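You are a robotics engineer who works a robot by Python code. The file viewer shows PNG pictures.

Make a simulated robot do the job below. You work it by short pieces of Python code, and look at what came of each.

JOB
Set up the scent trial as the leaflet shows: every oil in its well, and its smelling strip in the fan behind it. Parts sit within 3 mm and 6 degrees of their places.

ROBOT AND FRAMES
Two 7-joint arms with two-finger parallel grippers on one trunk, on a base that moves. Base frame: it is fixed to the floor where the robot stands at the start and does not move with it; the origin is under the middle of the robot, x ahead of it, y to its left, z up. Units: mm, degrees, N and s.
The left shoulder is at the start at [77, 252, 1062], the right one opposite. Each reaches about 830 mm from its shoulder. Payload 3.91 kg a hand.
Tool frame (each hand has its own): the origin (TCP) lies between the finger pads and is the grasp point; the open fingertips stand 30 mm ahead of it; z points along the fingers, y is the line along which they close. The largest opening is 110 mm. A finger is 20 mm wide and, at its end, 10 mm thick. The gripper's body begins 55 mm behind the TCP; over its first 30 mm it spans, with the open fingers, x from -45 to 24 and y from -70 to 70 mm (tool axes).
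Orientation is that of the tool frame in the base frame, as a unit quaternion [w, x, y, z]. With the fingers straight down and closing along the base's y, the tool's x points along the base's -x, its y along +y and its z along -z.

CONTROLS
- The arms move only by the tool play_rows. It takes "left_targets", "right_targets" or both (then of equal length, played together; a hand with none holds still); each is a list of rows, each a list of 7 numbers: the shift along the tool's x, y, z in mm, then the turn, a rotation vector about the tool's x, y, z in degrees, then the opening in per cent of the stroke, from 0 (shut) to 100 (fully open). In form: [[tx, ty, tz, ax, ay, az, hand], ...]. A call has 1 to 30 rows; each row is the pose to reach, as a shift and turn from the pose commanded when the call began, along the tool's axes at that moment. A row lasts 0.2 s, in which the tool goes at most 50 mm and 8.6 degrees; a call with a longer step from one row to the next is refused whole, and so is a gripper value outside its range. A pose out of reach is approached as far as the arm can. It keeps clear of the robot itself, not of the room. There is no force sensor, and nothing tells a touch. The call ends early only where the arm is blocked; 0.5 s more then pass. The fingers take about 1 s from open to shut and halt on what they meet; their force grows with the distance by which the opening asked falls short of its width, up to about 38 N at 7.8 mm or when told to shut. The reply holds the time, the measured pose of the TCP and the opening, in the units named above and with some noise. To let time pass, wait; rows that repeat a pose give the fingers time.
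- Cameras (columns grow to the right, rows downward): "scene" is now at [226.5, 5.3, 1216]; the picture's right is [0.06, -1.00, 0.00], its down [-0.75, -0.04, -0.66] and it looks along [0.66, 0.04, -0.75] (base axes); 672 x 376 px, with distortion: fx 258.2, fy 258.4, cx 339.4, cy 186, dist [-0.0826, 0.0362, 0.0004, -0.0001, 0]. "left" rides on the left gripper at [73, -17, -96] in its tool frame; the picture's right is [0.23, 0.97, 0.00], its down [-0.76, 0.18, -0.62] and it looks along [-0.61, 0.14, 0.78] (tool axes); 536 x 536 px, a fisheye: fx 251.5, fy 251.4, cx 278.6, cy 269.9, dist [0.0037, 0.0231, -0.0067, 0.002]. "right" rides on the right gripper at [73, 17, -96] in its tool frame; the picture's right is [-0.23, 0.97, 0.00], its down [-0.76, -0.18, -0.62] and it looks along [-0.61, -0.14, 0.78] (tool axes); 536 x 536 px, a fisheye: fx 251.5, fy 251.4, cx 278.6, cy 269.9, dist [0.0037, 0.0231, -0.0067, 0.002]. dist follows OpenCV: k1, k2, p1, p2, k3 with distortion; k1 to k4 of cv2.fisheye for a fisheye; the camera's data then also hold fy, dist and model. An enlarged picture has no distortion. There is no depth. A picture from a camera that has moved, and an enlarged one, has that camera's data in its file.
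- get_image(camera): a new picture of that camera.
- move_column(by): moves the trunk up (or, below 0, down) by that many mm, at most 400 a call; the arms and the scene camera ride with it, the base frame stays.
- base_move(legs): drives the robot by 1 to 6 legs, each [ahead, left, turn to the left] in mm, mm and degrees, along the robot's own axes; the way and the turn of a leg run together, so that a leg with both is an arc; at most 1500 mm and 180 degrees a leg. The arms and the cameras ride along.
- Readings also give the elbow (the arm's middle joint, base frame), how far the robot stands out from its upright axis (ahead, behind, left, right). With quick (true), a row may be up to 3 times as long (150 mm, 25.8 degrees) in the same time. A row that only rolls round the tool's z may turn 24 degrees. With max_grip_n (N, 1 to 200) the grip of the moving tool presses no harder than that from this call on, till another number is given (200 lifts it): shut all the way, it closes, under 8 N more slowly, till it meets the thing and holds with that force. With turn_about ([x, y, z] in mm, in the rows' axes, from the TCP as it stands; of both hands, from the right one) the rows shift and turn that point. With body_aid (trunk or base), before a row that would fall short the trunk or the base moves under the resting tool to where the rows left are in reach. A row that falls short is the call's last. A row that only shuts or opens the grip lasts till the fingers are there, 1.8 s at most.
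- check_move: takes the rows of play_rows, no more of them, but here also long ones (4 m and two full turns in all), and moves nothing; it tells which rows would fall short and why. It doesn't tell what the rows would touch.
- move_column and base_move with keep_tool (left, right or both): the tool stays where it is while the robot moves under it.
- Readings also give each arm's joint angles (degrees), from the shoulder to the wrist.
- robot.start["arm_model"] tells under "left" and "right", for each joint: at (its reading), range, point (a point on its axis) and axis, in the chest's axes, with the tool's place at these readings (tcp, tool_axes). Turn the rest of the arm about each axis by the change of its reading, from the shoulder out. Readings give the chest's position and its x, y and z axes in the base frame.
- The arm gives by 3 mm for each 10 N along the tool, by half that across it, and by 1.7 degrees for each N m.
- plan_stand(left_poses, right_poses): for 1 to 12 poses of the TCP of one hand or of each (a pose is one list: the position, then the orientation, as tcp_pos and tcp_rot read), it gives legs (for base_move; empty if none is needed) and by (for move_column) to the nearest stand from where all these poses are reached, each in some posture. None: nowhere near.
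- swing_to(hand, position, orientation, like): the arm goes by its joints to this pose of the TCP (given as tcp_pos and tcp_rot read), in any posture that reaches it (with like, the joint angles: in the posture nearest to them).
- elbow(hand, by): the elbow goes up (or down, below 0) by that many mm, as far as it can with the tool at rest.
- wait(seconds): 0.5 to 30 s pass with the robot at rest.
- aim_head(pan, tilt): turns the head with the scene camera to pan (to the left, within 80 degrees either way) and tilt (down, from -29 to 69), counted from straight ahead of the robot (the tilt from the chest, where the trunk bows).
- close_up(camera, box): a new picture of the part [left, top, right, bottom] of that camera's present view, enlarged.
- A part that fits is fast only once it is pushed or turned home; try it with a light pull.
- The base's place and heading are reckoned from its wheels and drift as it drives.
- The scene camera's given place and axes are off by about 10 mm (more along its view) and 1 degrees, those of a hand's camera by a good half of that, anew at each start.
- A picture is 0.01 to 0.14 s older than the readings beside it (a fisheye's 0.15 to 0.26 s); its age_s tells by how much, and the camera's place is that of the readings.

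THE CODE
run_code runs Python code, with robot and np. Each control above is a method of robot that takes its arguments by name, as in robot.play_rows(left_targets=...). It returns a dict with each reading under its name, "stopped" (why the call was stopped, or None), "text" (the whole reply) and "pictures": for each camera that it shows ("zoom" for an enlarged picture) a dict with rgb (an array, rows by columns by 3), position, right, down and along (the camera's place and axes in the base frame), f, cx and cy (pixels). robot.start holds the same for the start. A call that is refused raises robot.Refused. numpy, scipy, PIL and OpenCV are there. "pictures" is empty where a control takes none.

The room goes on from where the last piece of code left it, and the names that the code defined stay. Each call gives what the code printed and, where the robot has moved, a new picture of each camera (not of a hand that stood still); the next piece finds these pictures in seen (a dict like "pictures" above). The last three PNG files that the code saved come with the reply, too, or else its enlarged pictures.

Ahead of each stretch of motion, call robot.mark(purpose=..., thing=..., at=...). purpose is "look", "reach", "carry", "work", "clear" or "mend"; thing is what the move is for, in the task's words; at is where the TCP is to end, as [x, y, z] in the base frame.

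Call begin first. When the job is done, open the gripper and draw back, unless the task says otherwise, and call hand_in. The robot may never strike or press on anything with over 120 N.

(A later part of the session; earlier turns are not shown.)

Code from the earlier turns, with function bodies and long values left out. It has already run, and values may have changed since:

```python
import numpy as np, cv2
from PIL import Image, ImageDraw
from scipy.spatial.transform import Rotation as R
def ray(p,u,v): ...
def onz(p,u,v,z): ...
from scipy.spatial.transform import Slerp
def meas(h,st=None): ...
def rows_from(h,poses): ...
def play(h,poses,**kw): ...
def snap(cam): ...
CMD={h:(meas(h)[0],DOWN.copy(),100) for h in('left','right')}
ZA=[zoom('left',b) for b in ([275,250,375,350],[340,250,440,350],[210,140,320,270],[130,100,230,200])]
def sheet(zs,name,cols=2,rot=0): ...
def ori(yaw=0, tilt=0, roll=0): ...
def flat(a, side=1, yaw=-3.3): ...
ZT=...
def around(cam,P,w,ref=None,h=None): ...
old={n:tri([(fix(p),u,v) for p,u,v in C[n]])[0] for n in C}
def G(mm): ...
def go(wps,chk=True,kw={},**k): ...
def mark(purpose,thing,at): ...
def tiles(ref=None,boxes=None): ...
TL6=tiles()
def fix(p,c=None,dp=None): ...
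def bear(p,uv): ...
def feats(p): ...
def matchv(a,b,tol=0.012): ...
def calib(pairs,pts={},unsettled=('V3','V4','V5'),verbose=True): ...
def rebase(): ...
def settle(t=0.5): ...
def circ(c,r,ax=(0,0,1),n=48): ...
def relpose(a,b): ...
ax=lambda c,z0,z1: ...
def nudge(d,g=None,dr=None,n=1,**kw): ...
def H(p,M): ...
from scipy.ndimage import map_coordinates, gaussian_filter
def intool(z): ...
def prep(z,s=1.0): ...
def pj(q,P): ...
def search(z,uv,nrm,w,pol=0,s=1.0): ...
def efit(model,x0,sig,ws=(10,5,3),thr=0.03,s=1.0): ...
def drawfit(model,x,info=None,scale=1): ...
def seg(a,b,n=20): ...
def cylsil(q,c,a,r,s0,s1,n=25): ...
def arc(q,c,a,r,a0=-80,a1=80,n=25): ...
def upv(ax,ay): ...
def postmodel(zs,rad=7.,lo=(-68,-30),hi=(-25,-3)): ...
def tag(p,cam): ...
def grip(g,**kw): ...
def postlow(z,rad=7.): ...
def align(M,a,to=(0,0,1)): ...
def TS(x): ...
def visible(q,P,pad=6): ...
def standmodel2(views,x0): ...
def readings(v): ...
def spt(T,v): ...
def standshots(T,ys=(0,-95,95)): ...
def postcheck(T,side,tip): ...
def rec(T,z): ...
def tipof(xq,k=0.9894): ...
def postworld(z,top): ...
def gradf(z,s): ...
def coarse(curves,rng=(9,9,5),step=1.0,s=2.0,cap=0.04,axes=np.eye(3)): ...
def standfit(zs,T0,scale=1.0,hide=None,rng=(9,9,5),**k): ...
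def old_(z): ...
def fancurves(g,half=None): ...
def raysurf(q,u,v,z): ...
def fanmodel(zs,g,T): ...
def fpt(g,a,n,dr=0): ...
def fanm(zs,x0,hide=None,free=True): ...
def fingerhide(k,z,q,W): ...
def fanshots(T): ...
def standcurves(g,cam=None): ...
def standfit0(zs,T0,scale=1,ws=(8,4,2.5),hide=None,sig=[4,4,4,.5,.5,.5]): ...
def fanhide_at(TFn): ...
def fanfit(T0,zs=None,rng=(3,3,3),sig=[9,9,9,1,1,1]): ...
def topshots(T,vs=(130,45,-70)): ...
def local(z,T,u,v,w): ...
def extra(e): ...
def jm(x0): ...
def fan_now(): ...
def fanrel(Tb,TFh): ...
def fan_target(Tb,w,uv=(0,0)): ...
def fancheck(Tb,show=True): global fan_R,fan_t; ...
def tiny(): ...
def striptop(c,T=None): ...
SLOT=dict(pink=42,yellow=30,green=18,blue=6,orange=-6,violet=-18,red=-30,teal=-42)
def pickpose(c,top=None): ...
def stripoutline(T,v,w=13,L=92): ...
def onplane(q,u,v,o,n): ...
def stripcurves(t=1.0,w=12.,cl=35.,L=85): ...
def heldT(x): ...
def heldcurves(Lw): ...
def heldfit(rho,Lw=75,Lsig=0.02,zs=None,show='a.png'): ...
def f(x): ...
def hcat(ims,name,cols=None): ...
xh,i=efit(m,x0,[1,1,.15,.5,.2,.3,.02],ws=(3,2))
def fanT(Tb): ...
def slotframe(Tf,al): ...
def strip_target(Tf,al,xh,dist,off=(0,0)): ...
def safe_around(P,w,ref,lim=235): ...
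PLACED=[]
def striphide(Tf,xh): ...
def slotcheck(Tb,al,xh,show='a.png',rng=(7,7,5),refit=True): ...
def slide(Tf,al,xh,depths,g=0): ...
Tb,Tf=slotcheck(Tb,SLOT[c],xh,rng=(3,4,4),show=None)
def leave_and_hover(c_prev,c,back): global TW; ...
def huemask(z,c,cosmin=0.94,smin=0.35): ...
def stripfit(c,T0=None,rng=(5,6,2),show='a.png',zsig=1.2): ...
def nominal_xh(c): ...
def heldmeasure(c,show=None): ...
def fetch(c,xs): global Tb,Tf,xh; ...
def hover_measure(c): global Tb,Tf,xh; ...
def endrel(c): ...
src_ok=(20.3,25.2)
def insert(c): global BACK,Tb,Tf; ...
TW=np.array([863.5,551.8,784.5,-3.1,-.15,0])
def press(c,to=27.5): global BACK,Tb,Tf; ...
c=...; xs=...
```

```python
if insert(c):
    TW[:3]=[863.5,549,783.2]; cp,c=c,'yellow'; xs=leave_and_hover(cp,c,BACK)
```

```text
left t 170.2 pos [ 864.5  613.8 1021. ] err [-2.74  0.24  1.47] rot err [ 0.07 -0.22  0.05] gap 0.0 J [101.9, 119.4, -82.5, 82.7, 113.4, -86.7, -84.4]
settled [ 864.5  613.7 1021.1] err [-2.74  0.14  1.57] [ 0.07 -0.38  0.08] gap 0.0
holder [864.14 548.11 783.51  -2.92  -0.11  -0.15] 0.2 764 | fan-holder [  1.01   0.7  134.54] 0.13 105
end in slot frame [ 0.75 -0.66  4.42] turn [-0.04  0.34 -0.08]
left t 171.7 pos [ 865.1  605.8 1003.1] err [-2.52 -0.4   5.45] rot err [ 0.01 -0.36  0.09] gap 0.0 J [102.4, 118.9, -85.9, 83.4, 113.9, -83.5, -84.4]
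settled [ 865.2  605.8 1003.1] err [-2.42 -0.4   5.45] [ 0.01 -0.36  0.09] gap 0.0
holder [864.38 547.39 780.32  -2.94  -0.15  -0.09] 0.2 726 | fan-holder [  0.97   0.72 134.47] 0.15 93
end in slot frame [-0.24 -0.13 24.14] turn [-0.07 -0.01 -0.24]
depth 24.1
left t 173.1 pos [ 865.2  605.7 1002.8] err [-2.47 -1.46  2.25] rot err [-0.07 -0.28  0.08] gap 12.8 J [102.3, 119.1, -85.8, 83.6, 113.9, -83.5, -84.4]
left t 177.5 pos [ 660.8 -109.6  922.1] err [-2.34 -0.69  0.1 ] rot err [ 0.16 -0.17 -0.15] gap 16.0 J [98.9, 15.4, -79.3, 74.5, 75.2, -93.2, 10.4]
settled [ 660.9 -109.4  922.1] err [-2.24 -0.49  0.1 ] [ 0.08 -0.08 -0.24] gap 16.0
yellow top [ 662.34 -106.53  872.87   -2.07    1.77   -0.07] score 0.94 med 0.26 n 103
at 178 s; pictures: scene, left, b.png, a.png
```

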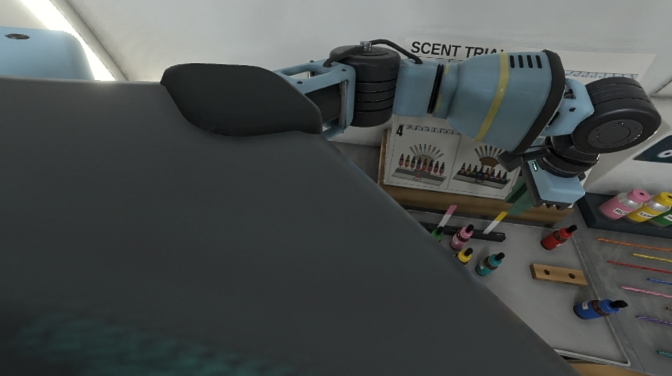

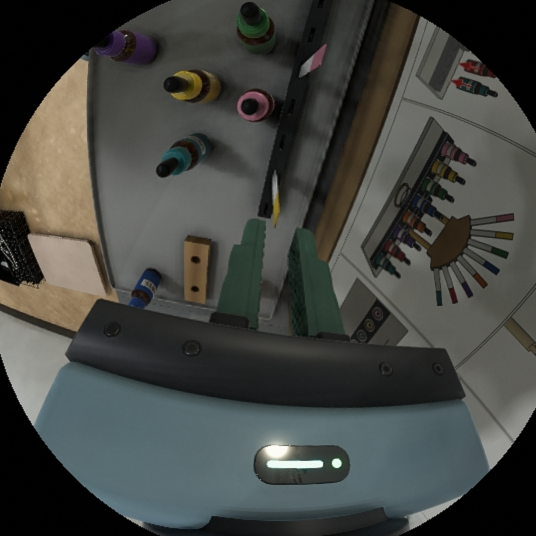

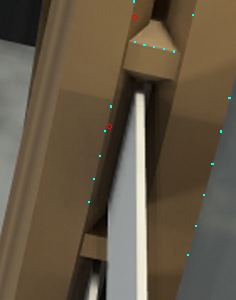

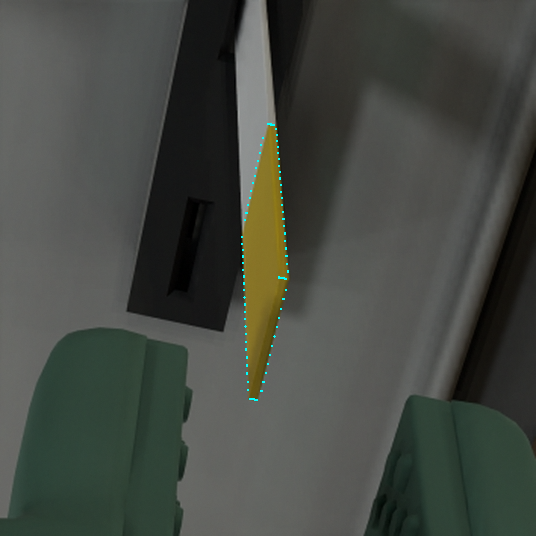

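```python
for cc in('yellow','pink'):
    Ph,Mh_=strip_target(fanT(TW),SLOT[cc],nominal_xh(cc),14); ax_=slotframe(fanT(TW),SLOT[cc])[1][:,2]; M0=CMD['left'][1]; sl=Slerp([0,1],R.from_matrix([M0,Mh_]))
    print(cc,Ph,robot.check_move(left_targets=rows_from('left',[([740,170,1018],sl(.2).as_matrix(),0),([810,350,1040],sl(.5).as_matrix(),0),(Ph-ax_*8+[-42,-15,0],Mh_,0),(Ph,Mh_,0),(Ph+ax_*42,Mh_,0),(Ph-ax_*6,Mh_,0)]))['text'])
fetch(c,xs)
```

```text
yellow [ 869.26  660.59 1017.56] every row is in reach
pink [871.37 698.33 990.05] every row is in reach
left t 179.0 pos [ 659.8 -105.9  881.2] err [-1.24  0.63  1.33] rot err [ 0.08 -0.08 -0.24] gap 13.0 J [95.1, 15.3, -80.6, 73.6, 72.3, -89.7, 9.8]
left t 179.6 pos [ 657.  -107.1  881.3] err [-4.04 -0.57  1.43] rot err [ 0.08  0.08 -0.15] gap 0.2 J [95.1, 15.3, -80.5, 73.5, 72.6, -89.7, 9.7]
left t 184.9 pos [ 867.9  661.2 1020.8] err [-1.36  0.61  3.24] rot err [-0.1   0.07 -0.11] gap 0.2 J [103.8, 116.5, -87.2, 63.3, 125.4, -93.1, -100.8]
settled [ 868.   661.1 1020.9] err [-1.26  0.51  3.34] [ 0.07  0.08 -0.03] gap 0.2
held [-0.58 43.18  0.15  0.12 -0.08 -0.54 75.  ] shift 1.25 2.1 dangle -0.0 2.68 med 0.24 209
holder [864.23 546.52 782.12  -2.88  -0.43  -0.06] 0.19 808 | fan-holder [  1.02   0.74 134.25] 0.16 62
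end in slot frame [  0.37  -0.64 -13.61] turn [ 0.42  0.13 -0.37]
at 185 s; pictures: scene, left, a.png
```

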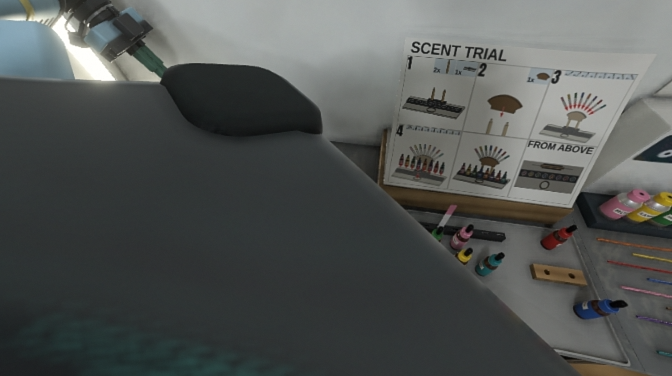

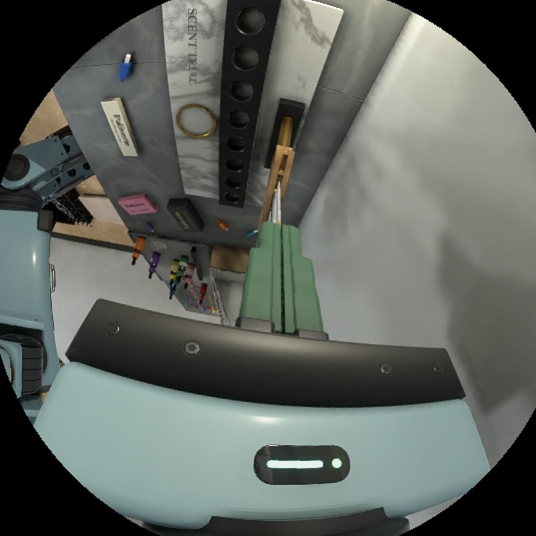

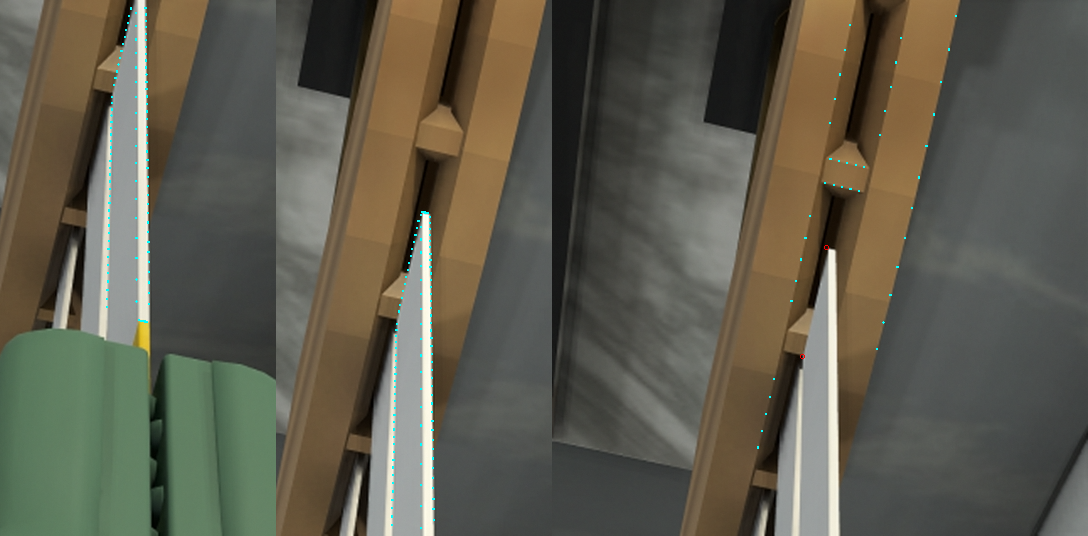

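```python
if insert(c):
    TW[:3]=[864,547.5,782.7]; cp,c=c,'pink'; xs=leave_and_hover(cp,c,BACK)
```

```text
left t 186.4 pos [ 866.   651.5 1003.4] err [-2.69  0.04  1.47] rot err [ 0.2  -0.19  0.1 ] gap 0.2 J [105.1, 117.6, -90.6, 67.1, 125.8, -88.9, -99.6]
settled [ 866.   651.4 1003.4] err [-2.69 -0.06  1.47] [ 0.2  -0.15  0.26] gap 0.2
holder [864.09 547.02 784.24  -3.04  -0.19  -0.23] 0.18 768 | fan-holder [  0.73  -1.94 134.96] 0.22 50
end in slot frame [ 2.91 -0.31  6.04] turn [-0.25  0.06 -0.74]
NOT ENTERED WELL
holder [864.09 547.01 784.22  -3.04  -0.19  -0.23] 0.18 773 | fan-holder [  0.74  -1.92 134.97] 0.21 50
end in slot frame [ 2.91 -0.31  6.03] turn [-0.25  0.05 -0.74]
at 187 s; pictures: scene, left, t.png, a.png
```

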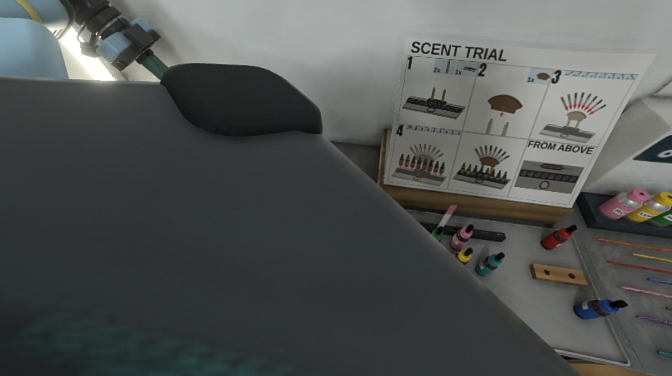

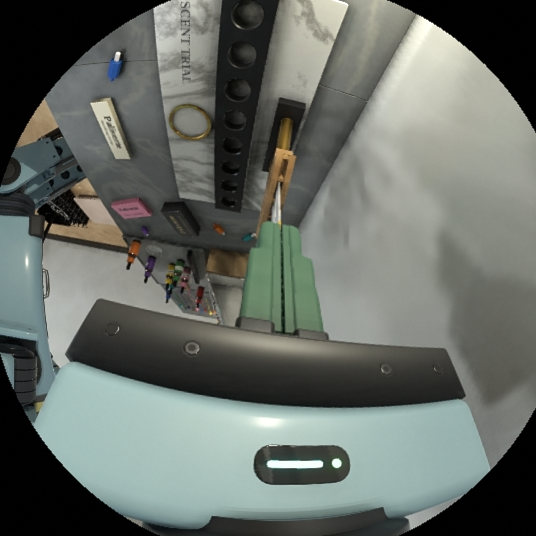

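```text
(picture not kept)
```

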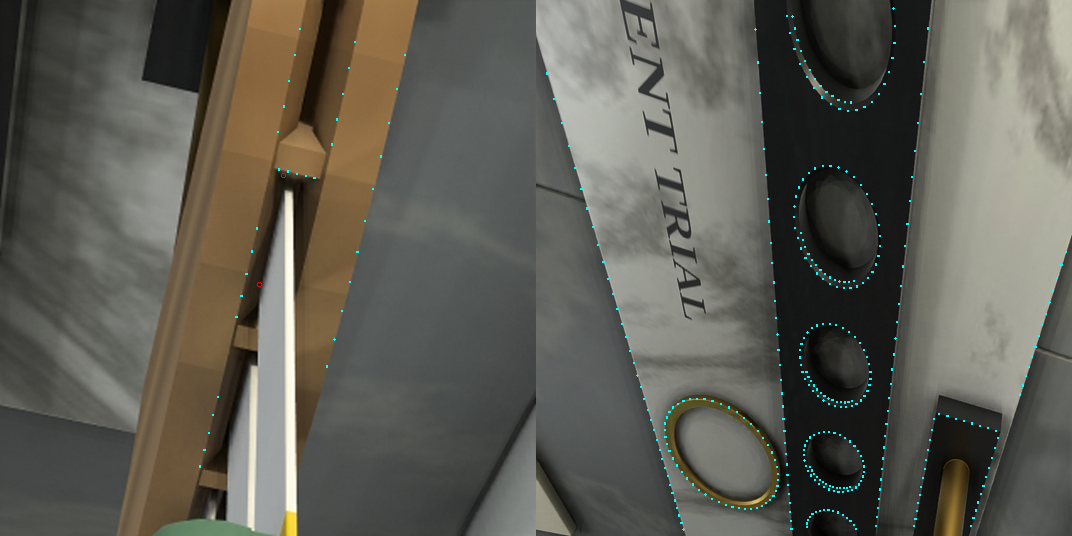

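```python
def fanT(Tb): return np.r_[spt(Tb,[0.85,0.55,134.3]),Tb[3:]]
_slotcheck=slotcheck
def slotcheck(Tb,al,xh,**k):
    Tb,Tf=_slotcheck(Tb,al,xh,**k); o,M=TS(Tb); l=M.T@(Tf[:3]-o)
    if abs(l[1]-.55)>0.8 or abs(l[2]-134.3)>0.6:
        Tf=np.r_[o+M@[np.clip(l[0],0,1.4),.55,134.3],Tb[3:]]; P,Mt,_=CMD['left']; mo,S=slotframe(Tf,al); oo,Mx=heldT(xh); print('  tied to holder: end',S.T@(P+Mt@(oo+Mx@[0,0,xh[6]])-mo))
    return Tb,Tf
Tb,Tf=slotcheck(Tb,SLOT[c],xh,rng=(1,1,1),show=None)
if abs(endrel(c)[0])<2 and press(c):
    TW[:3]=[864,547.3,783]; cp,c=c,'pink'; xs=leave_and_hover(cp,c,BACK)
```

```text
holder [864.09 547.01 784.22  -3.04  -0.19  -0.23] 0.19 774 | fan-holder [  0.69  -1.55 135.37] 0.15 50
end in slot frame [ 2.78 -0.27  6.49] turn [-0.24  0.15 -0.75]
  tied to holder: end [ 0.42 -0.21  6.55]
left t 187.9 pos [866.4 643.4 988.8] err [-2.57  2.49  4.99] rot err [-0.17 -0.12  0.29] gap 0.2 J [106.0, 117.2, -93.6, 68.1, 126.7, -86.6, -99.8]
settled [866.5 643.4 988.8] err [-2.47  2.49  4.99] [-0.07 -0.06  0.19] gap 0.2
holder [863.98 545.58 780.5   -3.09  -0.2    0.03] 0.19 737 | fan-holder [  0.92  -0.01 133.75] 0.07 39
end in slot frame [ 0.03  0.15 22.81] turn [-0.   -0.37 -0.13]
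depth 22.8
left t 189.1 pos [866.3 643.6 989.1] err [-2.77  0.51  1.48] rot err [-0.07 -0.06  0.19] gap 13.1 J [106.0, 117.3, -93.5, 68.0, 126.6, -86.8, -99.9]
left t 193.4 pos [666.8  -5.7 924.7] err [-0.97  1.32  2.7 ] rot err [-0.   -0.16  0.17] gap 14.9 J [94.3, 32.9, -76.4, 100.2, 75.3, -96.1, 17.9]
settled [665.2  -7.6 924.4] err [-2.57 -0.58  2.4 ] [-0.17 -0.16  0.17] gap 14.9
pink top [666.96  -4.6  871.64  -2.61   1.69  -0.07] score 0.95 med 0.23 n 103
at 194 s; pictures: scene, left, b.png, a.png
```

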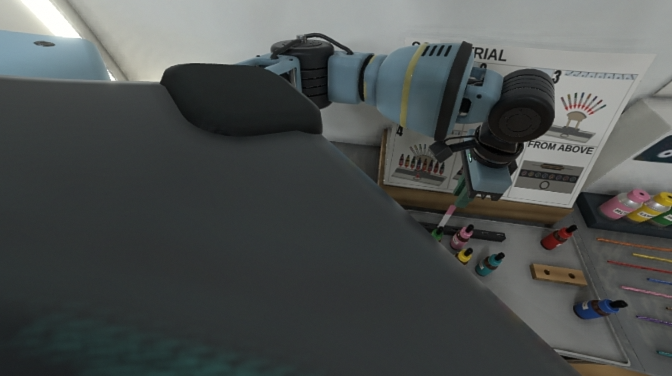

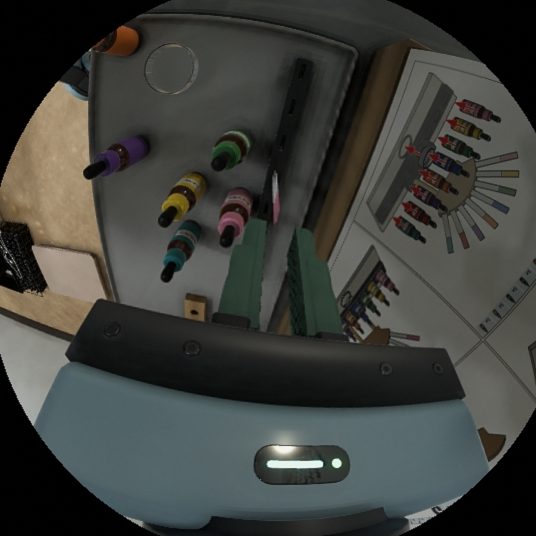

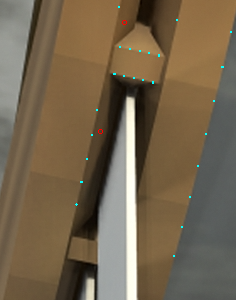

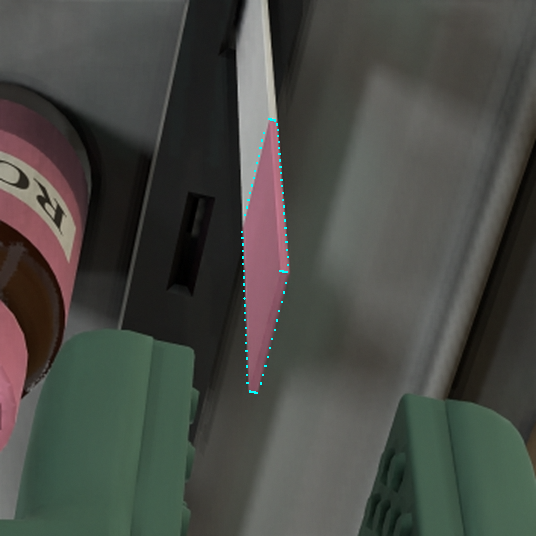

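```python
BT={k:old[k]+[2,3.5,0] for k in('orange','violet','blue','red','teal','yellow','pink','green')}
ref=snap('left'); ZB1={k:around('left',[*BT[k][:2],808],w,ref) for k,w in dict(pink=80,yellow=75,green=66,teal=70,violet=80).items()}
ZD=around('left',[560,100,768],80,ref)
fetch(c,xs)
sheet(list(ZB1.values())+[ZD],'c.png',3)
```

```text
left t 195.0 pos [663.4  -7.1 880.3] err [-2.26 -2.5   1.66] rot err [-0.   -0.16  0.17] gap 12.8 J [90.2, 32.4, -78.3, 98.5, 71.1, -92.1, 17.0]
left t 195.6 pos [662.2  -5.7 878.6] err [-3.46 -1.1  -0.04] rot err [ 0.16 -0.    0.17] gap 0.0 J [90.2, 32.5, -78.2, 98.5, 71.3, -92.1, 17.0]
left t 200.7 pos [870.4 699.9 991.3] err [-2.06  2.55  1.54] rot err [ 0.11 -0.33  0.21] gap 0.0 J [115.9, 107.9, -103.7, 36.1, 134.6, -103.4, -117.5]
settled [870.9 699.4 991.3] err [-1.56  2.05  1.54] [ 0.22 -0.23  0.26] gap 0.0
held [ 0.15 44.17  0.28  0.24 -0.07 -0.07 75.  ] shift 3.5 1.46 dangle 0.45 1.52 med 0.3 206
holder [863.47 543.78 785.1   -3.02  -0.07  -0.39] 0.19 899 | fan-holder [  0.71   0.74 134.63] 0.15 50
end in slot frame [  3.79   1.02 -11.22] turn [0.06 0.73 0.43]
at 201 s; pictures: scene, left, a.png, c.png
```

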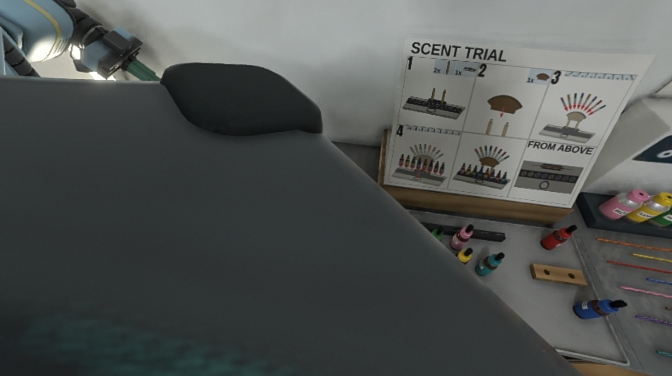

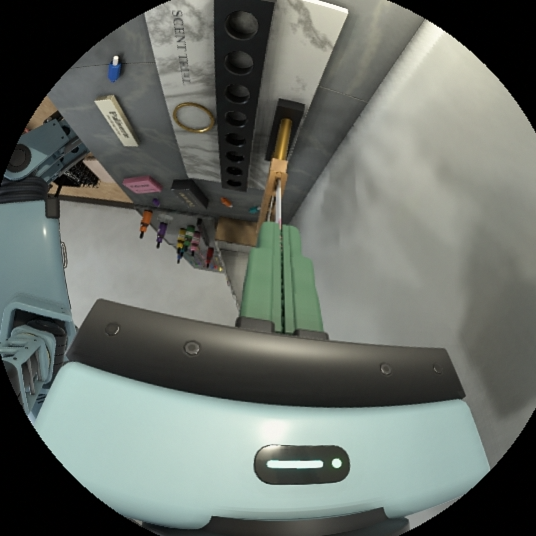

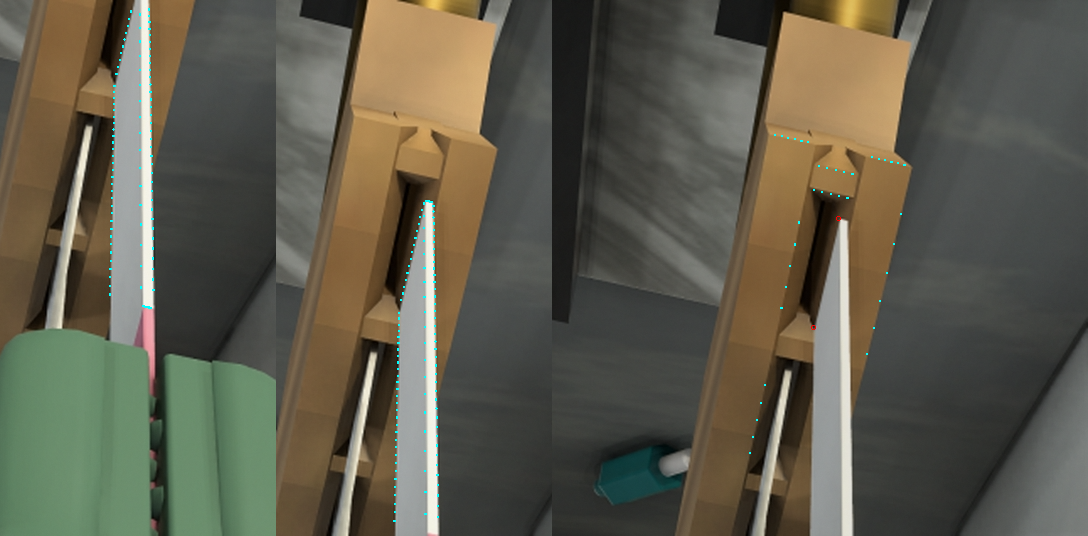

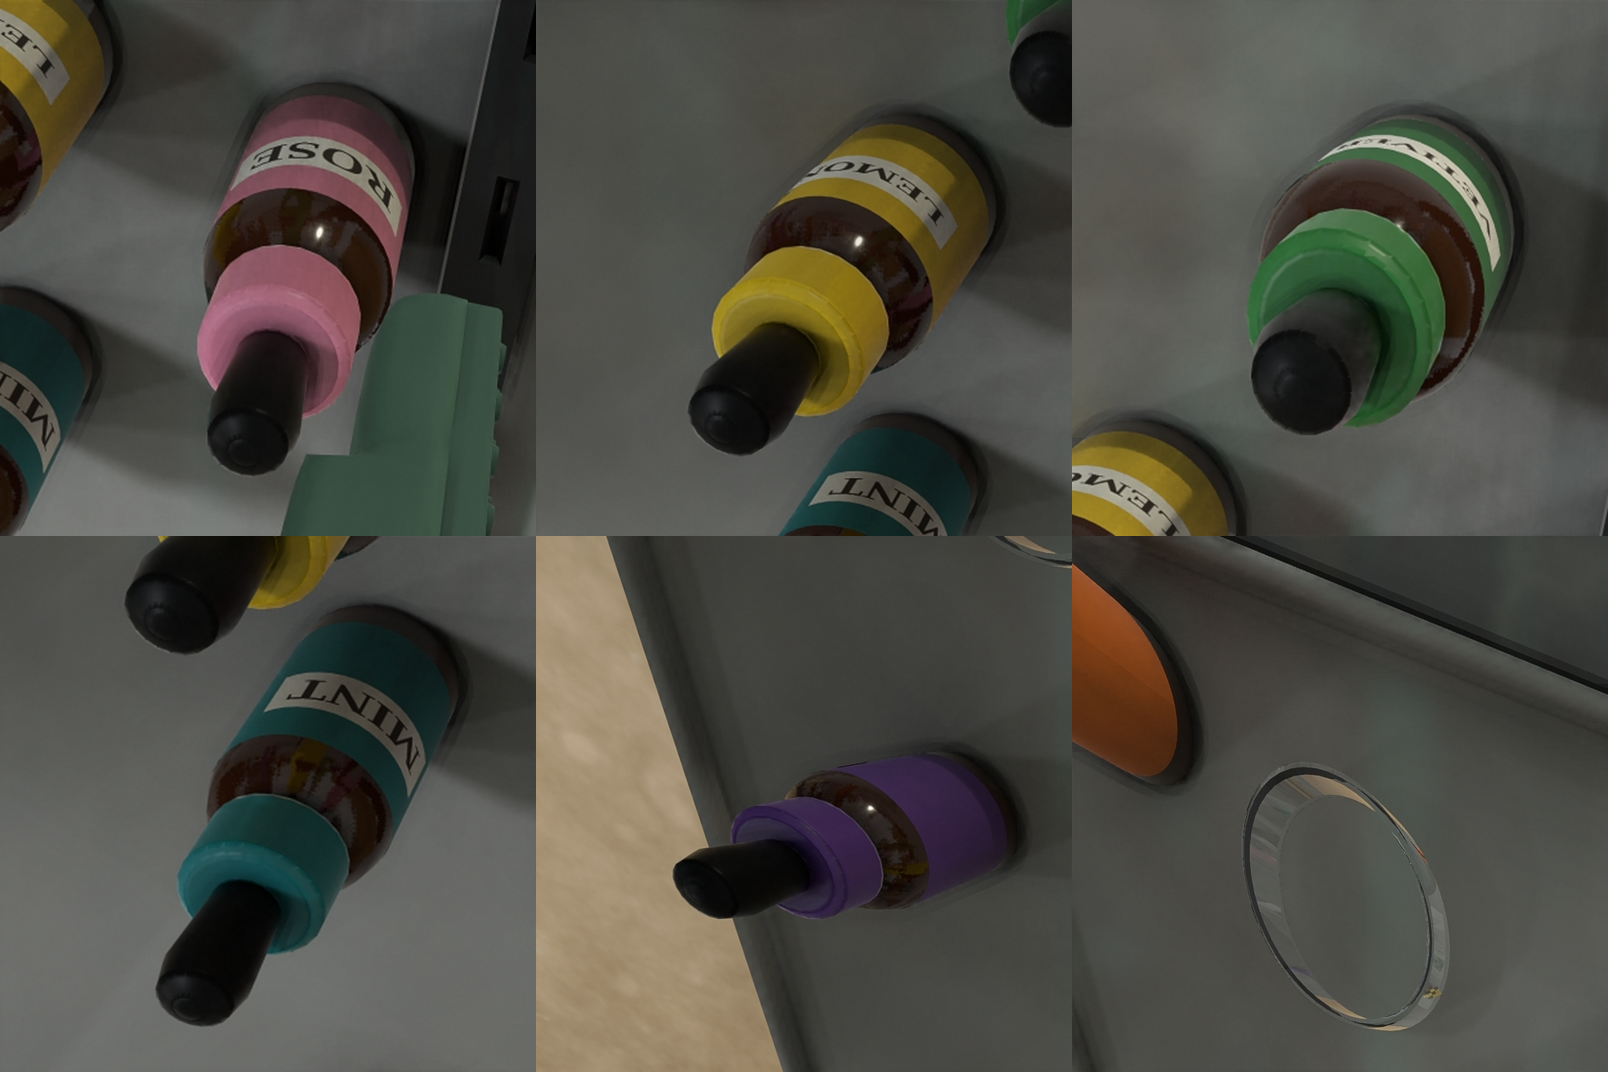

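```python
al=SLOT[c]; mark('carry','pink smelling strip',strip_target(Tf,al,xh,-23)[0])
play('left',[(*strip_target(Tf,al,xh,-d,off=(0.8,0.2)),0) for d in(-7,-2,4.5)]); settle(); Tb,Tf=slotcheck(Tb,al,xh,rng=(3,3,3),show=None); e=endrel(c)
if e[2]>2.8 and abs(e[0])<2.2 and abs(e[1])<2: print(press(c,27))
else: slotcheck(Tb,al,xh,rng=(1,1,1))
```

```text
left t 202.1 pos [869.5 683.8 978.4] err [-1.43 -1.91 -0.77] rot err [-0.12 -0.35 -0.13] gap 0.0 J [117.3, 110.0, -105.9, 42.1, 135.8, -100.2, -115.1]
settled [869.6 683.9 978.4] err [-1.33 -1.81 -0.77] [-0.01 -0.24 -0.09] gap 0.0
holder [865.26 546.98 785.01  -2.69  -0.06  -0.1 ] 0.17 861 | fan-holder [ -0.43  -0.37 133.92] 0.35 55
end in slot frame [-0.67 -0.3   5.43] turn [ 0.39 -0.49 -0.14]
  tied to holder: end [-1.13 -0.87  6.23]
left t 203.6 pos [869.4 672.5 966.7] err [-1.3   0.47  3.16] rot err [ 0.06  0.1  -0.17] gap 0.0 J [118.2, 111.1, -108.0, 46.6, 136.2, -96.5, -113.5]
settled [869.5 672.5 966.7] err [-1.2   0.47  3.16] [ 0.06  0.1  -0.17] gap 0.0
holder [864.69 546.41 783.1   -2.69  -0.4   -0.14] 0.18 826 | fan-holder [  0.71  -0.42 134.03] 0.2 45
end in slot frame [-0.35  0.54 24.39] turn [ 0.2  -0.02 -0.17]
  tied to holder: end [-0.88  0.38 25.2 ]
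depth 25.2
True
at 204 s; pictures: scene, left, b.png
```

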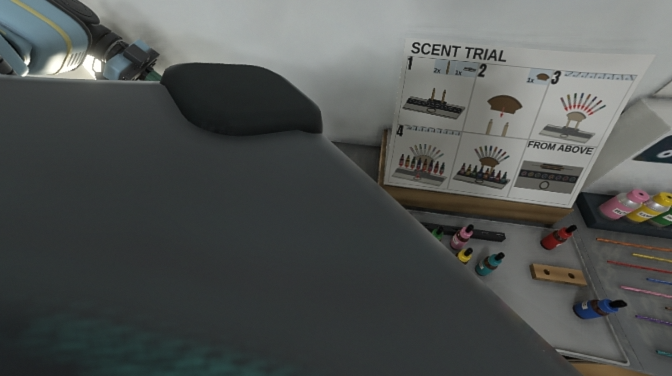

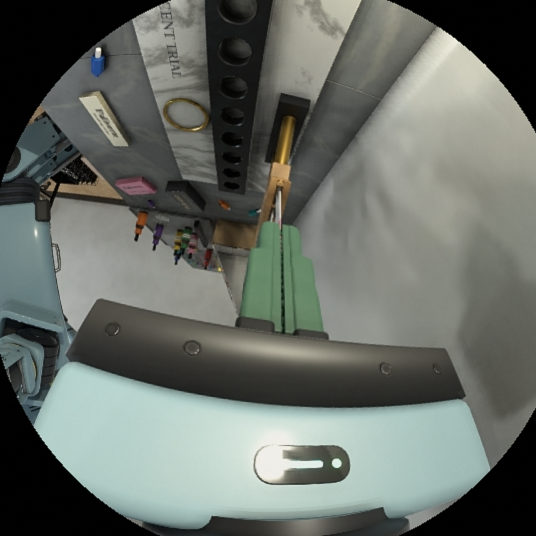

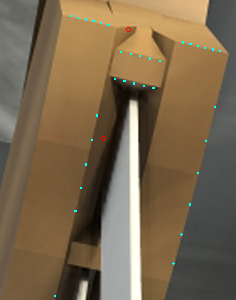

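```python
def bottlecurves(q,c,a,g,parts='blc'):
    rb,z0,z1,rc,c0,c1=g; o={}
    if 'b' in parts:
        for k,s in enumerate(cylsil(q,c,a,rb,z0+2,z1-1,18)): o['b%d'%k]=s
    if 'l' in parts:
        o['l1']=arc(q,c+a*z1,a,rb,-70,70,22); o['l0']=arc(q,c+a*z0,a,rb,-65,65,22)
    if 'c' in parts:
        for k,s in enumerate(cylsil(q,c,a,rc,c0+1.5,c1-2,7)): o['c%d'%k]=s
        o['c0']=arc(q,c+a*c0,a,rc,-70,70,20)
        o['c1a']=arc(q,c+a*(c1-1),a,rc,100,135,7); o['c1b']=arc(q,c+a*(c1-1),a,rc,-135,-100,7)
    return o
UP=np.array([0,0,1.])
def axis_z(q,u,v,xy,r=0):
    o,d=ray(q,u,v); h=o[:2]-xy; A=d[:2]@d[:2]; B=h@d[:2]; Cc=h@h-r*r; t=(-B-np.sqrt(max(0,B*B-A*Cc)))/A; X=o+t*d; return X[2],np.degrees(np.arctan2(X[1]-xy[1],X[0]-xy[0]))
q=fix(ZB1['teal']); top=onz(q,192,998-536,854.5); print(top)
for nm,uv,r in[('foot',(402,609-536),14),('l0',(392,625-536),14),('l1',(325,738-536),14),('c0',(290,797-536),10.5),('c1',(262,848-536),10.5),('labL',(272,692-536),14),('labR',(415,775-536),14)]: print(nm,axis_z(q,*uv,top[:2],r))
GB=np.array([14,4,44,10.5,58,72.])
tops=dict(teal=(192,462),pink=(242,448),yellow=(720-536,420),green=(1289-1072,383),violet=(690-536,887-536))
B0={k:np.r_[onz(fix(ZB1[k]),*uv,854.5)[:2],761.] for k,uv in tops.items()}
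ks=['teal','pink','yellow','violet']
def m(x):
    o=[]
    for j,k in enumerate(ks):
        q=fix(ZB1[k]); o+=[(ZB1[k],q,P,0) for P in bottlecurves(q,np.r_[x[7+2*j:9+2*j],x[6]],UP,x[:6]).values()]
    return o
x0=np.r_[GB,761,np.concatenate([B0[k][:2] for k in ks])]
hcat(drawfit(m,x0),'a.png',2)
```

```text
[578.43 -87.23 854.5 ]
foot (np.float64(765.1840838570024), np.float64(72.4949083670745))
l0 (np.float64(771.1939464060398), np.float64(72.77093383443925))
l1 (np.float64(808.0555799523146), np.float64(72.65477585067154))
c0 (np.float64(820.0421857634481), np.float64(75.81747960925308))
c1 (np.float64(832.9252514205035), np.float64(74.35489678053372))
labL (np.float64(794.3516971682164), np.float64(126.4522731388601))
labR (np.float64(795.6349742402823), np.float64(1.170682030493343))
at 204 s; pictures: a.png
```

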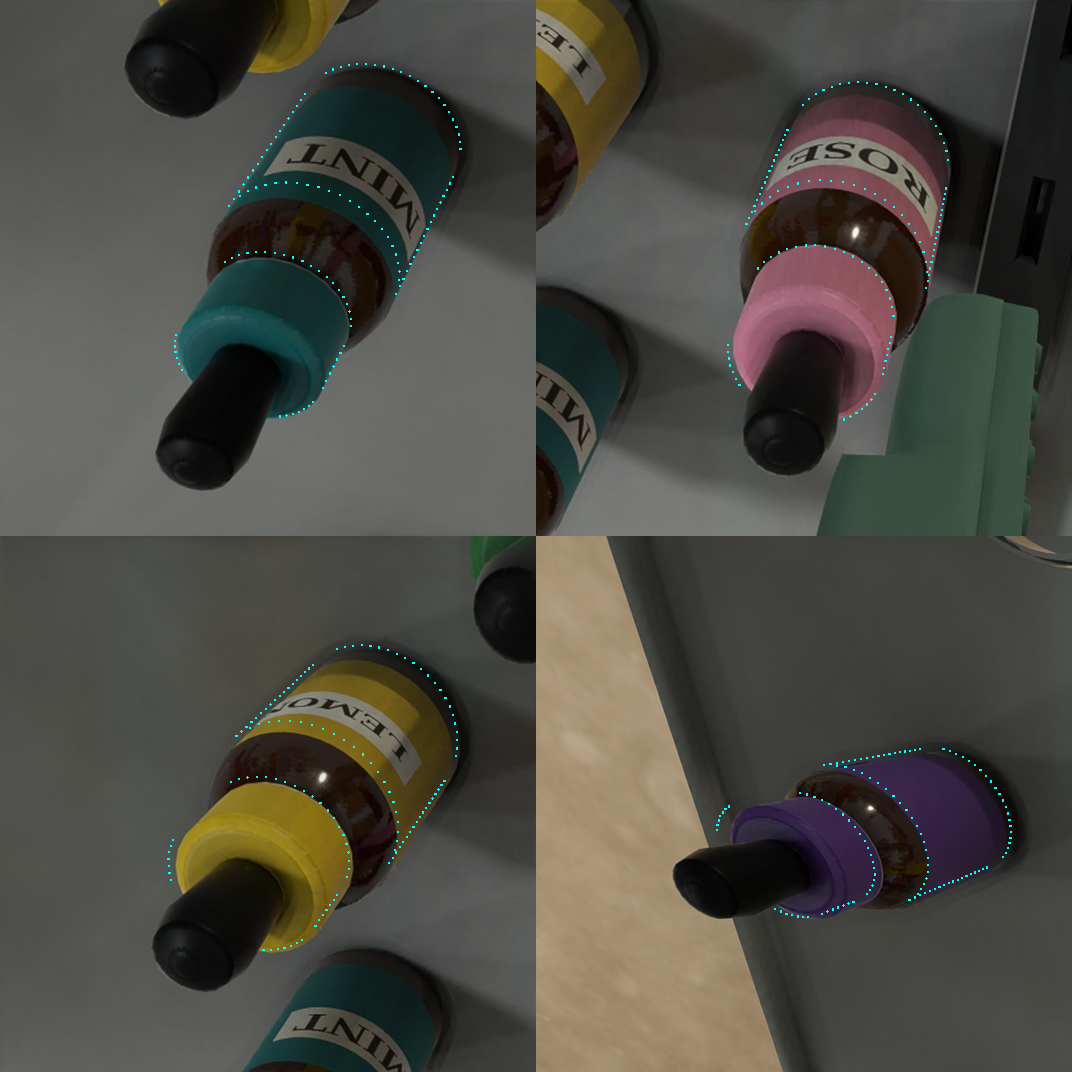

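```python
x0[:7]=[14,7,45,10.4,58,72,761]
for j,k in enumerate(ks):
    q=fix(ZB1[k]); d=coarse([(ZB1[k],q,P,0) for P in bottlecurves(q,np.r_[x0[7+2*j:9+2*j],x0[6]],UP,x0[:6],'bc').values()],(4,4,0),0.3); x0[7+2*j:9+2*j]+=d[:2]
x,i=efit(m,x0,[.01,3,3,1,3,3,5]+[4]*8,ws=(12,8,5,3,2)); print(x,i['med'],i['sd'][:7]); xb=x.copy()
hcat([im.resize((400,400)) for im in drawfit(m,x)],'a.png',4)
for j,k in enumerate(ks):
    o,d=ray(fix(ZB1[k]),*tops[k]); c_=np.r_[x[7+2*j:9+2*j]]; t=((c_-o[:2])@d[:2])/(d[:2]@d[:2]); print(k,'top z',(o+t*d)[2])
```

```text
[ 14.     4.4   47.52  10.48  58.45  71.25 760.02 577.97 -88.53 632.9  -40.92 582.03 -29.61 515.24   7.41] 0.2667680632577985 [0.01 1.44 1.44 0.03 1.44 1.44 1.45]
teal top z 853.2161358157155
pink top z 854.5856425497774
yellow top z 853.9568259217259
violet top z 855.6384674649133
at 204 s; pictures: a.png
```

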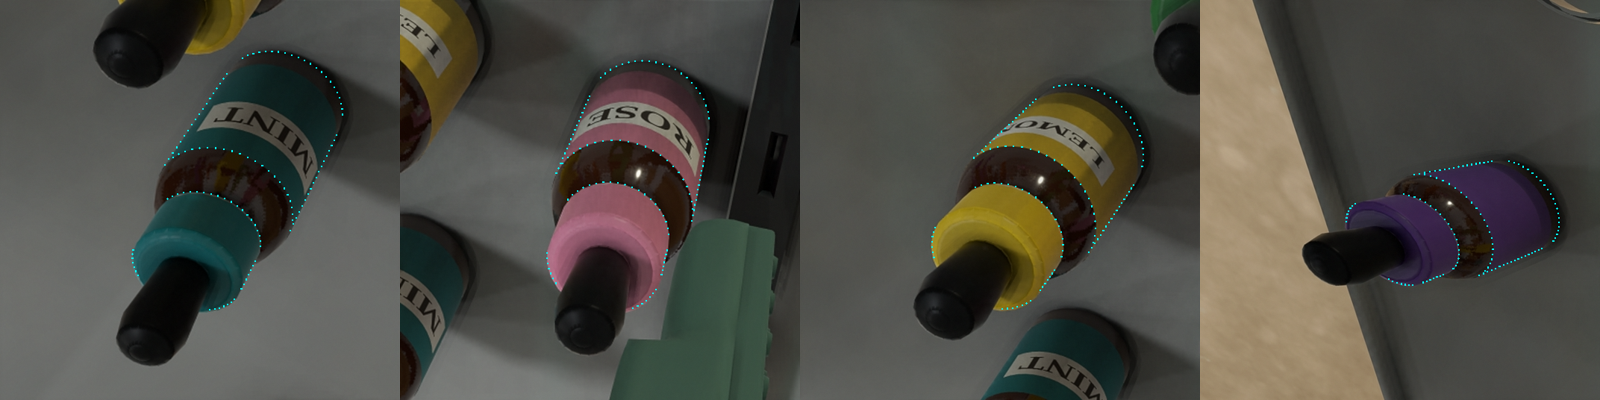

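```python
GB=np.array([14,0.8,43.9,10.48,54.85,67.65])
def label_scan(z,q,c,a=UP,ex=np.array([1.,0,0])):
    """azimuth ranges (about a, from ex) in which the white name plate is seen"""
    ex=ex-(ex@a)*a; ex/=np.linalg.norm(ex); ey=np.cross(a,ex); v=q['position']-c; a0=np.degrees(np.arctan2(v@ey,v@ex)); az=a0+np.arange(-76,76.1,1); hs=np.arange(27,34.1,.5)
    P=c+14*(np.cos(np.radians(az))[:,None,None]*ex+np.sin(np.radians(az))[:,None,None]*ey)+hs[None,:,None]*a; uv=pj(q,P)
    im=np.stack([map_coordinates(z['rgb'][...,k].astype(float),[uv[...,1],uv[...,0]],order=1) for k in range(3)],-1)+5
    sat=(im.max(2)-im.min(2))/im.max(2); w=np.convolve(np.pad(np.median(sat,1),1,'edge'),[1/3]*3,'valid'); thr=0.27; on=w<thr
    idx=np.where(on)[0]
    if len(idx)<4: return None
    runs=np.split(idx,np.where(np.diff(idx)>12)[0]+1); r=max(runs,key=len); lo,hi=az[r[0]],az[r[-1]]
    return (lo if r[0]>3 else None),(hi if r[-1]<len(az)-4 else None),a0
def label_mid(s,span=124):
    lo,hi,_=s
    if lo is not None and hi is not None and hi-lo>span-12: return (lo+hi)/2
    if lo is None and hi is None: return None
    if hi is None or (lo is not None and abs(lo-s[2])<abs(hi-s[2])): return lo+span/2
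    return hi-span/2
BP={k:np.r_[xb[7+2*j:9+2*j],763.6] for j,k in enumerate(ks)}
def bottlefit(z,c0,zsig=1.0,rng=(5,5,2),parts='blc',hide=None):
    q=fix(z); c0=np.array(c0,float)
    def cur(c): return bottlecurves(q,c,UP,GB,parts)
    def build(c):
        sel={}
        for k,P in cur(c).items():
            v=visible(q,P)&~fingerhide(k,z,q,P)
            if v.sum()>=4: sel[k]=v
        def m(x): cs=cur(x); return [(z,q,cs[k][v],0) for k,v in sel.items()]
        return m
    c0=c0+coarse(build(c0)(c0),rng,0.5,s=1.5,cap=0.08); m=build(c0); x,i=efit(m,c0,[4,4,zsig],ws=(5,3,2)); return x,i,m
BP['green']=bottlefit(ZB1['green'],np.r_[B0['green'][:2],763.6])[0]
LAB={}
for k in ZB1: s=label_scan(ZB1[k],fix(ZB1[k]),BP[k]); print(k,BP[k],s,s and label_mid(s)); LAB[k]=s and label_mid(s)
for k,z in dict(violet=old_(ZT[4]),orange=old_(ZA[3]),blue=TL6[3],red=TL6[4]).items():
    z=dict(z); z.pop('g1',None)
    if 'pose' not in z: z['pose']=meas('left',z['st'])
    c0=np.r_[(old[k] if k in('violet','orange') else BT[k])[:2],764]; x,i,m=bottlefit(z,c0,rng=(7,7,3)); s=label_scan(z,fix(z),x); print(k,x,i['med'],s,s and label_mid(s)); LAB[k]=s and label_mid(s)
    if k!='violet': BP[k]=np.r_[x[:2]+([2,3.5] if k=='orange' else [0,0]),763.6]
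tiny()
```

```text
pink [632.9  -40.92 763.6 ] (np.float64(18.810027176020753), None, np.float64(78.81002717602075)) 80.81002717602075
yellow [582.03 -29.61 763.6 ] (np.float64(21.403113222925818), None, np.float64(53.40311322292582)) 83.40311322292581
green [622.96  20.14 762.98] (np.float64(8.608311490897684), None, np.float64(56.608311490897684)) 70.60831149089768
teal [577.97 -88.53 763.6 ] (None, np.float64(124.95137857092833), np.float64(63.95137857092833)) 62.95137857092833
violet [515.24   7.41 763.6 ] (None, np.float64(-41.520902361285266), np.float64(23.47909763871473)) -103.52090236128527
violet [514.29   2.7  764.12] 0.3607866335604734 (np.float64(99.60113934804593), None, np.float64(158.60113934804593)) 161.60113934804593
orange [498.79 114.02 764.5 ] 0.32845040684336757 (np.float64(116.4995284596539), None, np.float64(115.4995284596539)) 178.4995284596539
blue [ 511.07 -274.09  762.55] 0.3961132879383303 (None, np.float64(95.46153594639536), np.float64(89.46153594639536)) 33.46153594639536
red [ 651.24 -257.59  763.16] 0.5312739790499065 (np.float64(176.85144662137048), None, np.float64(127.85144662137047)) 238.85144662137048
at 204 s; pictures: t.png
```

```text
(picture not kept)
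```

```python
def unwrap(z,q,c,a=UP,ex=np.array([1.,0,0]),title=''):
    ex=ex-(ex@a)*a; ex/=np.linalg.norm(ex); ey=np.cross(a,ex); v=q['position']-c; a0=np.degrees(np.arctan2(v@ey,v@ex))%360; az=a0+np.arange(-82,82.1,1/3); hs=np.arange(42,18,-.3)
    P=c+14*(np.cos(np.radians(az))[None,:,None]*ex+np.sin(np.radians(az))[None,:,None]*ey)+hs[:,None,None]*a; uv=pj(q,P).astype(np.float32)
    im=cv2.remap(z['rgb'],uv[...,0],uv[...,1],cv2.INTER_LINEAR).astype(float); im=np.clip(im*200/np.percentile(im,98),0,255).astype(np.uint8)
    I=Image.new('RGB',(im.shape[1]+6,im.shape[0]+26)); I.paste(Image.fromarray(im),(0,0)); d=ImageDraw.Draw(I)
    for t in range(-100,460,10):
        u=(t-az[0])*3
        if 0<=u<im.shape[1]: d.line([u,im.shape[0],u,im.shape[0]+5],fill='white'); d.text((u-8,im.shape[0]+6),str(t),fill='white') if t%20==0 else None
    d.text((2,2),title,fill='cyan'); return I
U_=[unwrap(ZB1[k],fix(ZB1[k]),BP[k],title=k) for k in('pink','yellow','green','teal')]
for k,z,c0 in[('violet',ZT[4],[514.29,2.7,764.1]),('orange',ZA[3],[498.79,114.02,764.5]),('blue',TL6[3],[511.07,-274.09,762.55]),('red',TL6[4],[651.24,-257.59,763.16])]: U_.append(unwrap(z,fix(z),np.array(c0),title=k))
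V14=snap('scene'); zr=around('scene',[651,-258,805],60,V14); qs=fix(zr); xr,i,m=bottlefit(dict(zr,pose=CMD['left'][:2]),[651,-258,763.6],rng=(8,8,2)); U_.append(unwrap(zr,qs,xr,title='red scene'))
hcat(U_,'a.png',3)
```

```text
at 204 s; pictures: a.png
```

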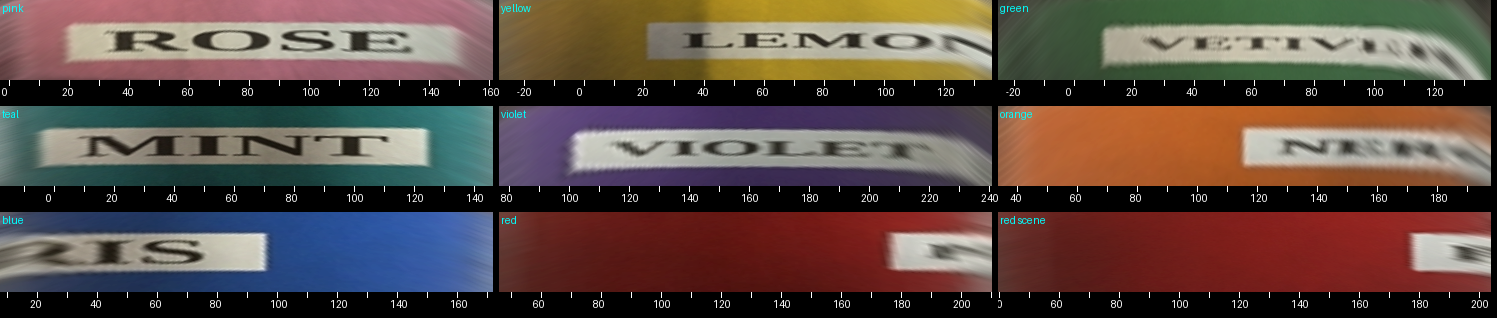

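```python
LAB=dict(pink=85,yellow=86.5,green=75,teal=60,violet=166,orange=180,blue=31,red=241.5)
WELL=dict(pink=1,yellow=2,green=3,blue=4,orange=5,violet=6,red=7,teal=8)
GR=dict(yellow=(20,-70),pink=(20,-70),green=(20,-78),blue=(22,-116),orange=(15,-5),violet=(12,-15),red=(18,28),teal=(20,-85))
def bpick(c,base=None):
    th,y=GR[c]; M=ori(y,th); b=BP[c] if base is None else base; return b+[0,0,61.3]-M@[0,0,23],M
def wellpos(Tb,c): return spt(Tb,[-63,(4.5-WELL[c])*44,0])
def bplace(c,Tb,h):
    th,y=GR[c]; M=ori(y+(180+Tb[3])-LAB[c],th); return wellpos(Tb,c)+[0,0,h+61.3]-M@[0,0,23],M
def carry_wps(c,g,Mg,Ph,Mh_):
    sl=Slerp([0,1],R.from_matrix([Mg,Mh_])); zt=g[2]+105; w=[(np.r_[g[:2],zt],Mg,0)]
    if g[1]<-100: w+=[([640,-20,zt+5],sl(.15).as_matrix(),0)]
    w+=[([715,170,zt+5],sl(.3).as_matrix(),0)]
    if Ph[1]>480: w+=[([785,385,zt+5],sl(.6).as_matrix(),0)]
    return w+[(np.r_[Ph[0]-4,Ph[1]-8,zt+3],Mh_,0),(Ph,Mh_,0)]
TW=np.array([864.5,546.5,784.0,-2.9,-.2,-.1])
for cc in('yellow','pink','green','blue','orange','violet','teal','red'):
    g,Mg=bpick(cc); Ph,Mh_=bplace(cc,TW,8)
    w=[([812,640,1040],flat(-30,-1),0),([812,400,1035],flat(-10,-1),0),([720,150,980],ori(-70,10),0),(g+[0,0,50],Mg,0),(g,Mg,0)]+carry_wps(cc,g,Mg,Ph,Mh_)+[(Ph+[0,0,-28],Mh_,0)]
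    print(cc,robot.check_move(left_targets=rows_from('left',w))['text'][:170])
tiny()
```

```text
yellow every row is in reach
pink every row is in reach
green every row is in reach
blue every row is in reach
orange every row is in reach
violet every row is in reach
teal every row is in reach
red left hand would fall short: row 4, 5, 6, 7 (row 4: the arm would meet the robot's body; short by 52.0 mm and 12.0 degrees; another posture of the arm reaches the last pos
at 204 s; pictures: scene, t.png
```

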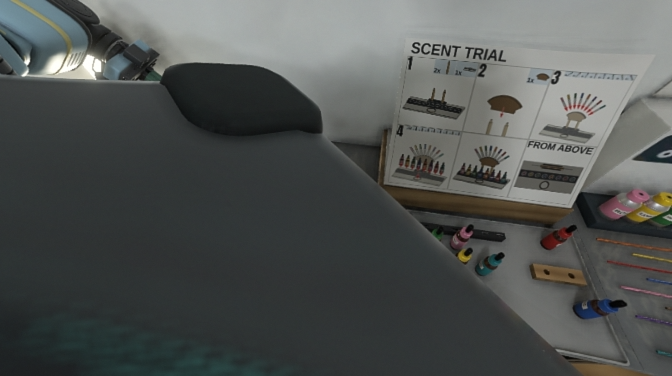

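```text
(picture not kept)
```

```python
def bottle_hover_measure(c,show='a.png'):
    ref=snap('left'); z=around('left',BP[c]+[0,0,42],100,ref); x,i,m=bottlefit(z,BP[c],zsig=2.0,rng=(7,7,4)); s=label_scan(z,fix(z),x)
    print(c,'base',x,'med',round(i['med'],2),i['n'],'label',s and [None if v is None else round(v) for v in s],'expected',LAB[c]-65,LAB[c]+65)
    hcat([drawfit(m,x)[0].resize((400,400),Image.LANCZOS)],show); return x
P,M,_=CMD['left']; ax_=slotframe(Tf,SLOT['pink'])[1][:,2]; P=P-ax_*BACK; up=P-ax_*38
mark('clear','pink smelling strip',up); play('left',[(P,M,0),(P,M,G(13))]); PLACED.append(42)
c='yellow'; g,Mg=bpick(c); hv=g+[0,0,48]; mark('reach','yellow oil bottle',hv)
go([(up,M,G(13)),([812,670,1030],flat(-32,-1),G(16)),([805,400,1030],flat(-12,-1),G(24)),([715,150,985],ori(-75,15),G(32)),(hv+[5,18,22],Mg,G(36)),(hv,Mg,G(36))],round_=36); settle()
xb_=bottle_hover_measure(c)
```

```text
left t 204.8 pos [869.5 672.2 966.3] err [-1.24 -0.83  1.65] rot err [ 0.06  0.1  -0.17] gap 13.1 J [118.2, 111.1, -108.0, 46.6, 136.1, -96.5, -113.5]
left t 209.5 pos [579.4 -22.9 896. ] err [ 0.06 -0.68  1.49] rot err [-0.11 -0.44  0.17] gap 35.8 J [84.2, 30.6, -77.4, 118.5, 49.8, -88.6, 58.0]
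settled [579.5 -22.8 896.2] err [ 0.16 -0.58  1.69] [-0.04 -0.34  0.16] gap 35.8
yellow base [580.1  -28.81 764.88] med 0.29 121 label [None, 145, 118] expected 21.5 151.5
at 210 s; pictures: scene, left, a.png
```

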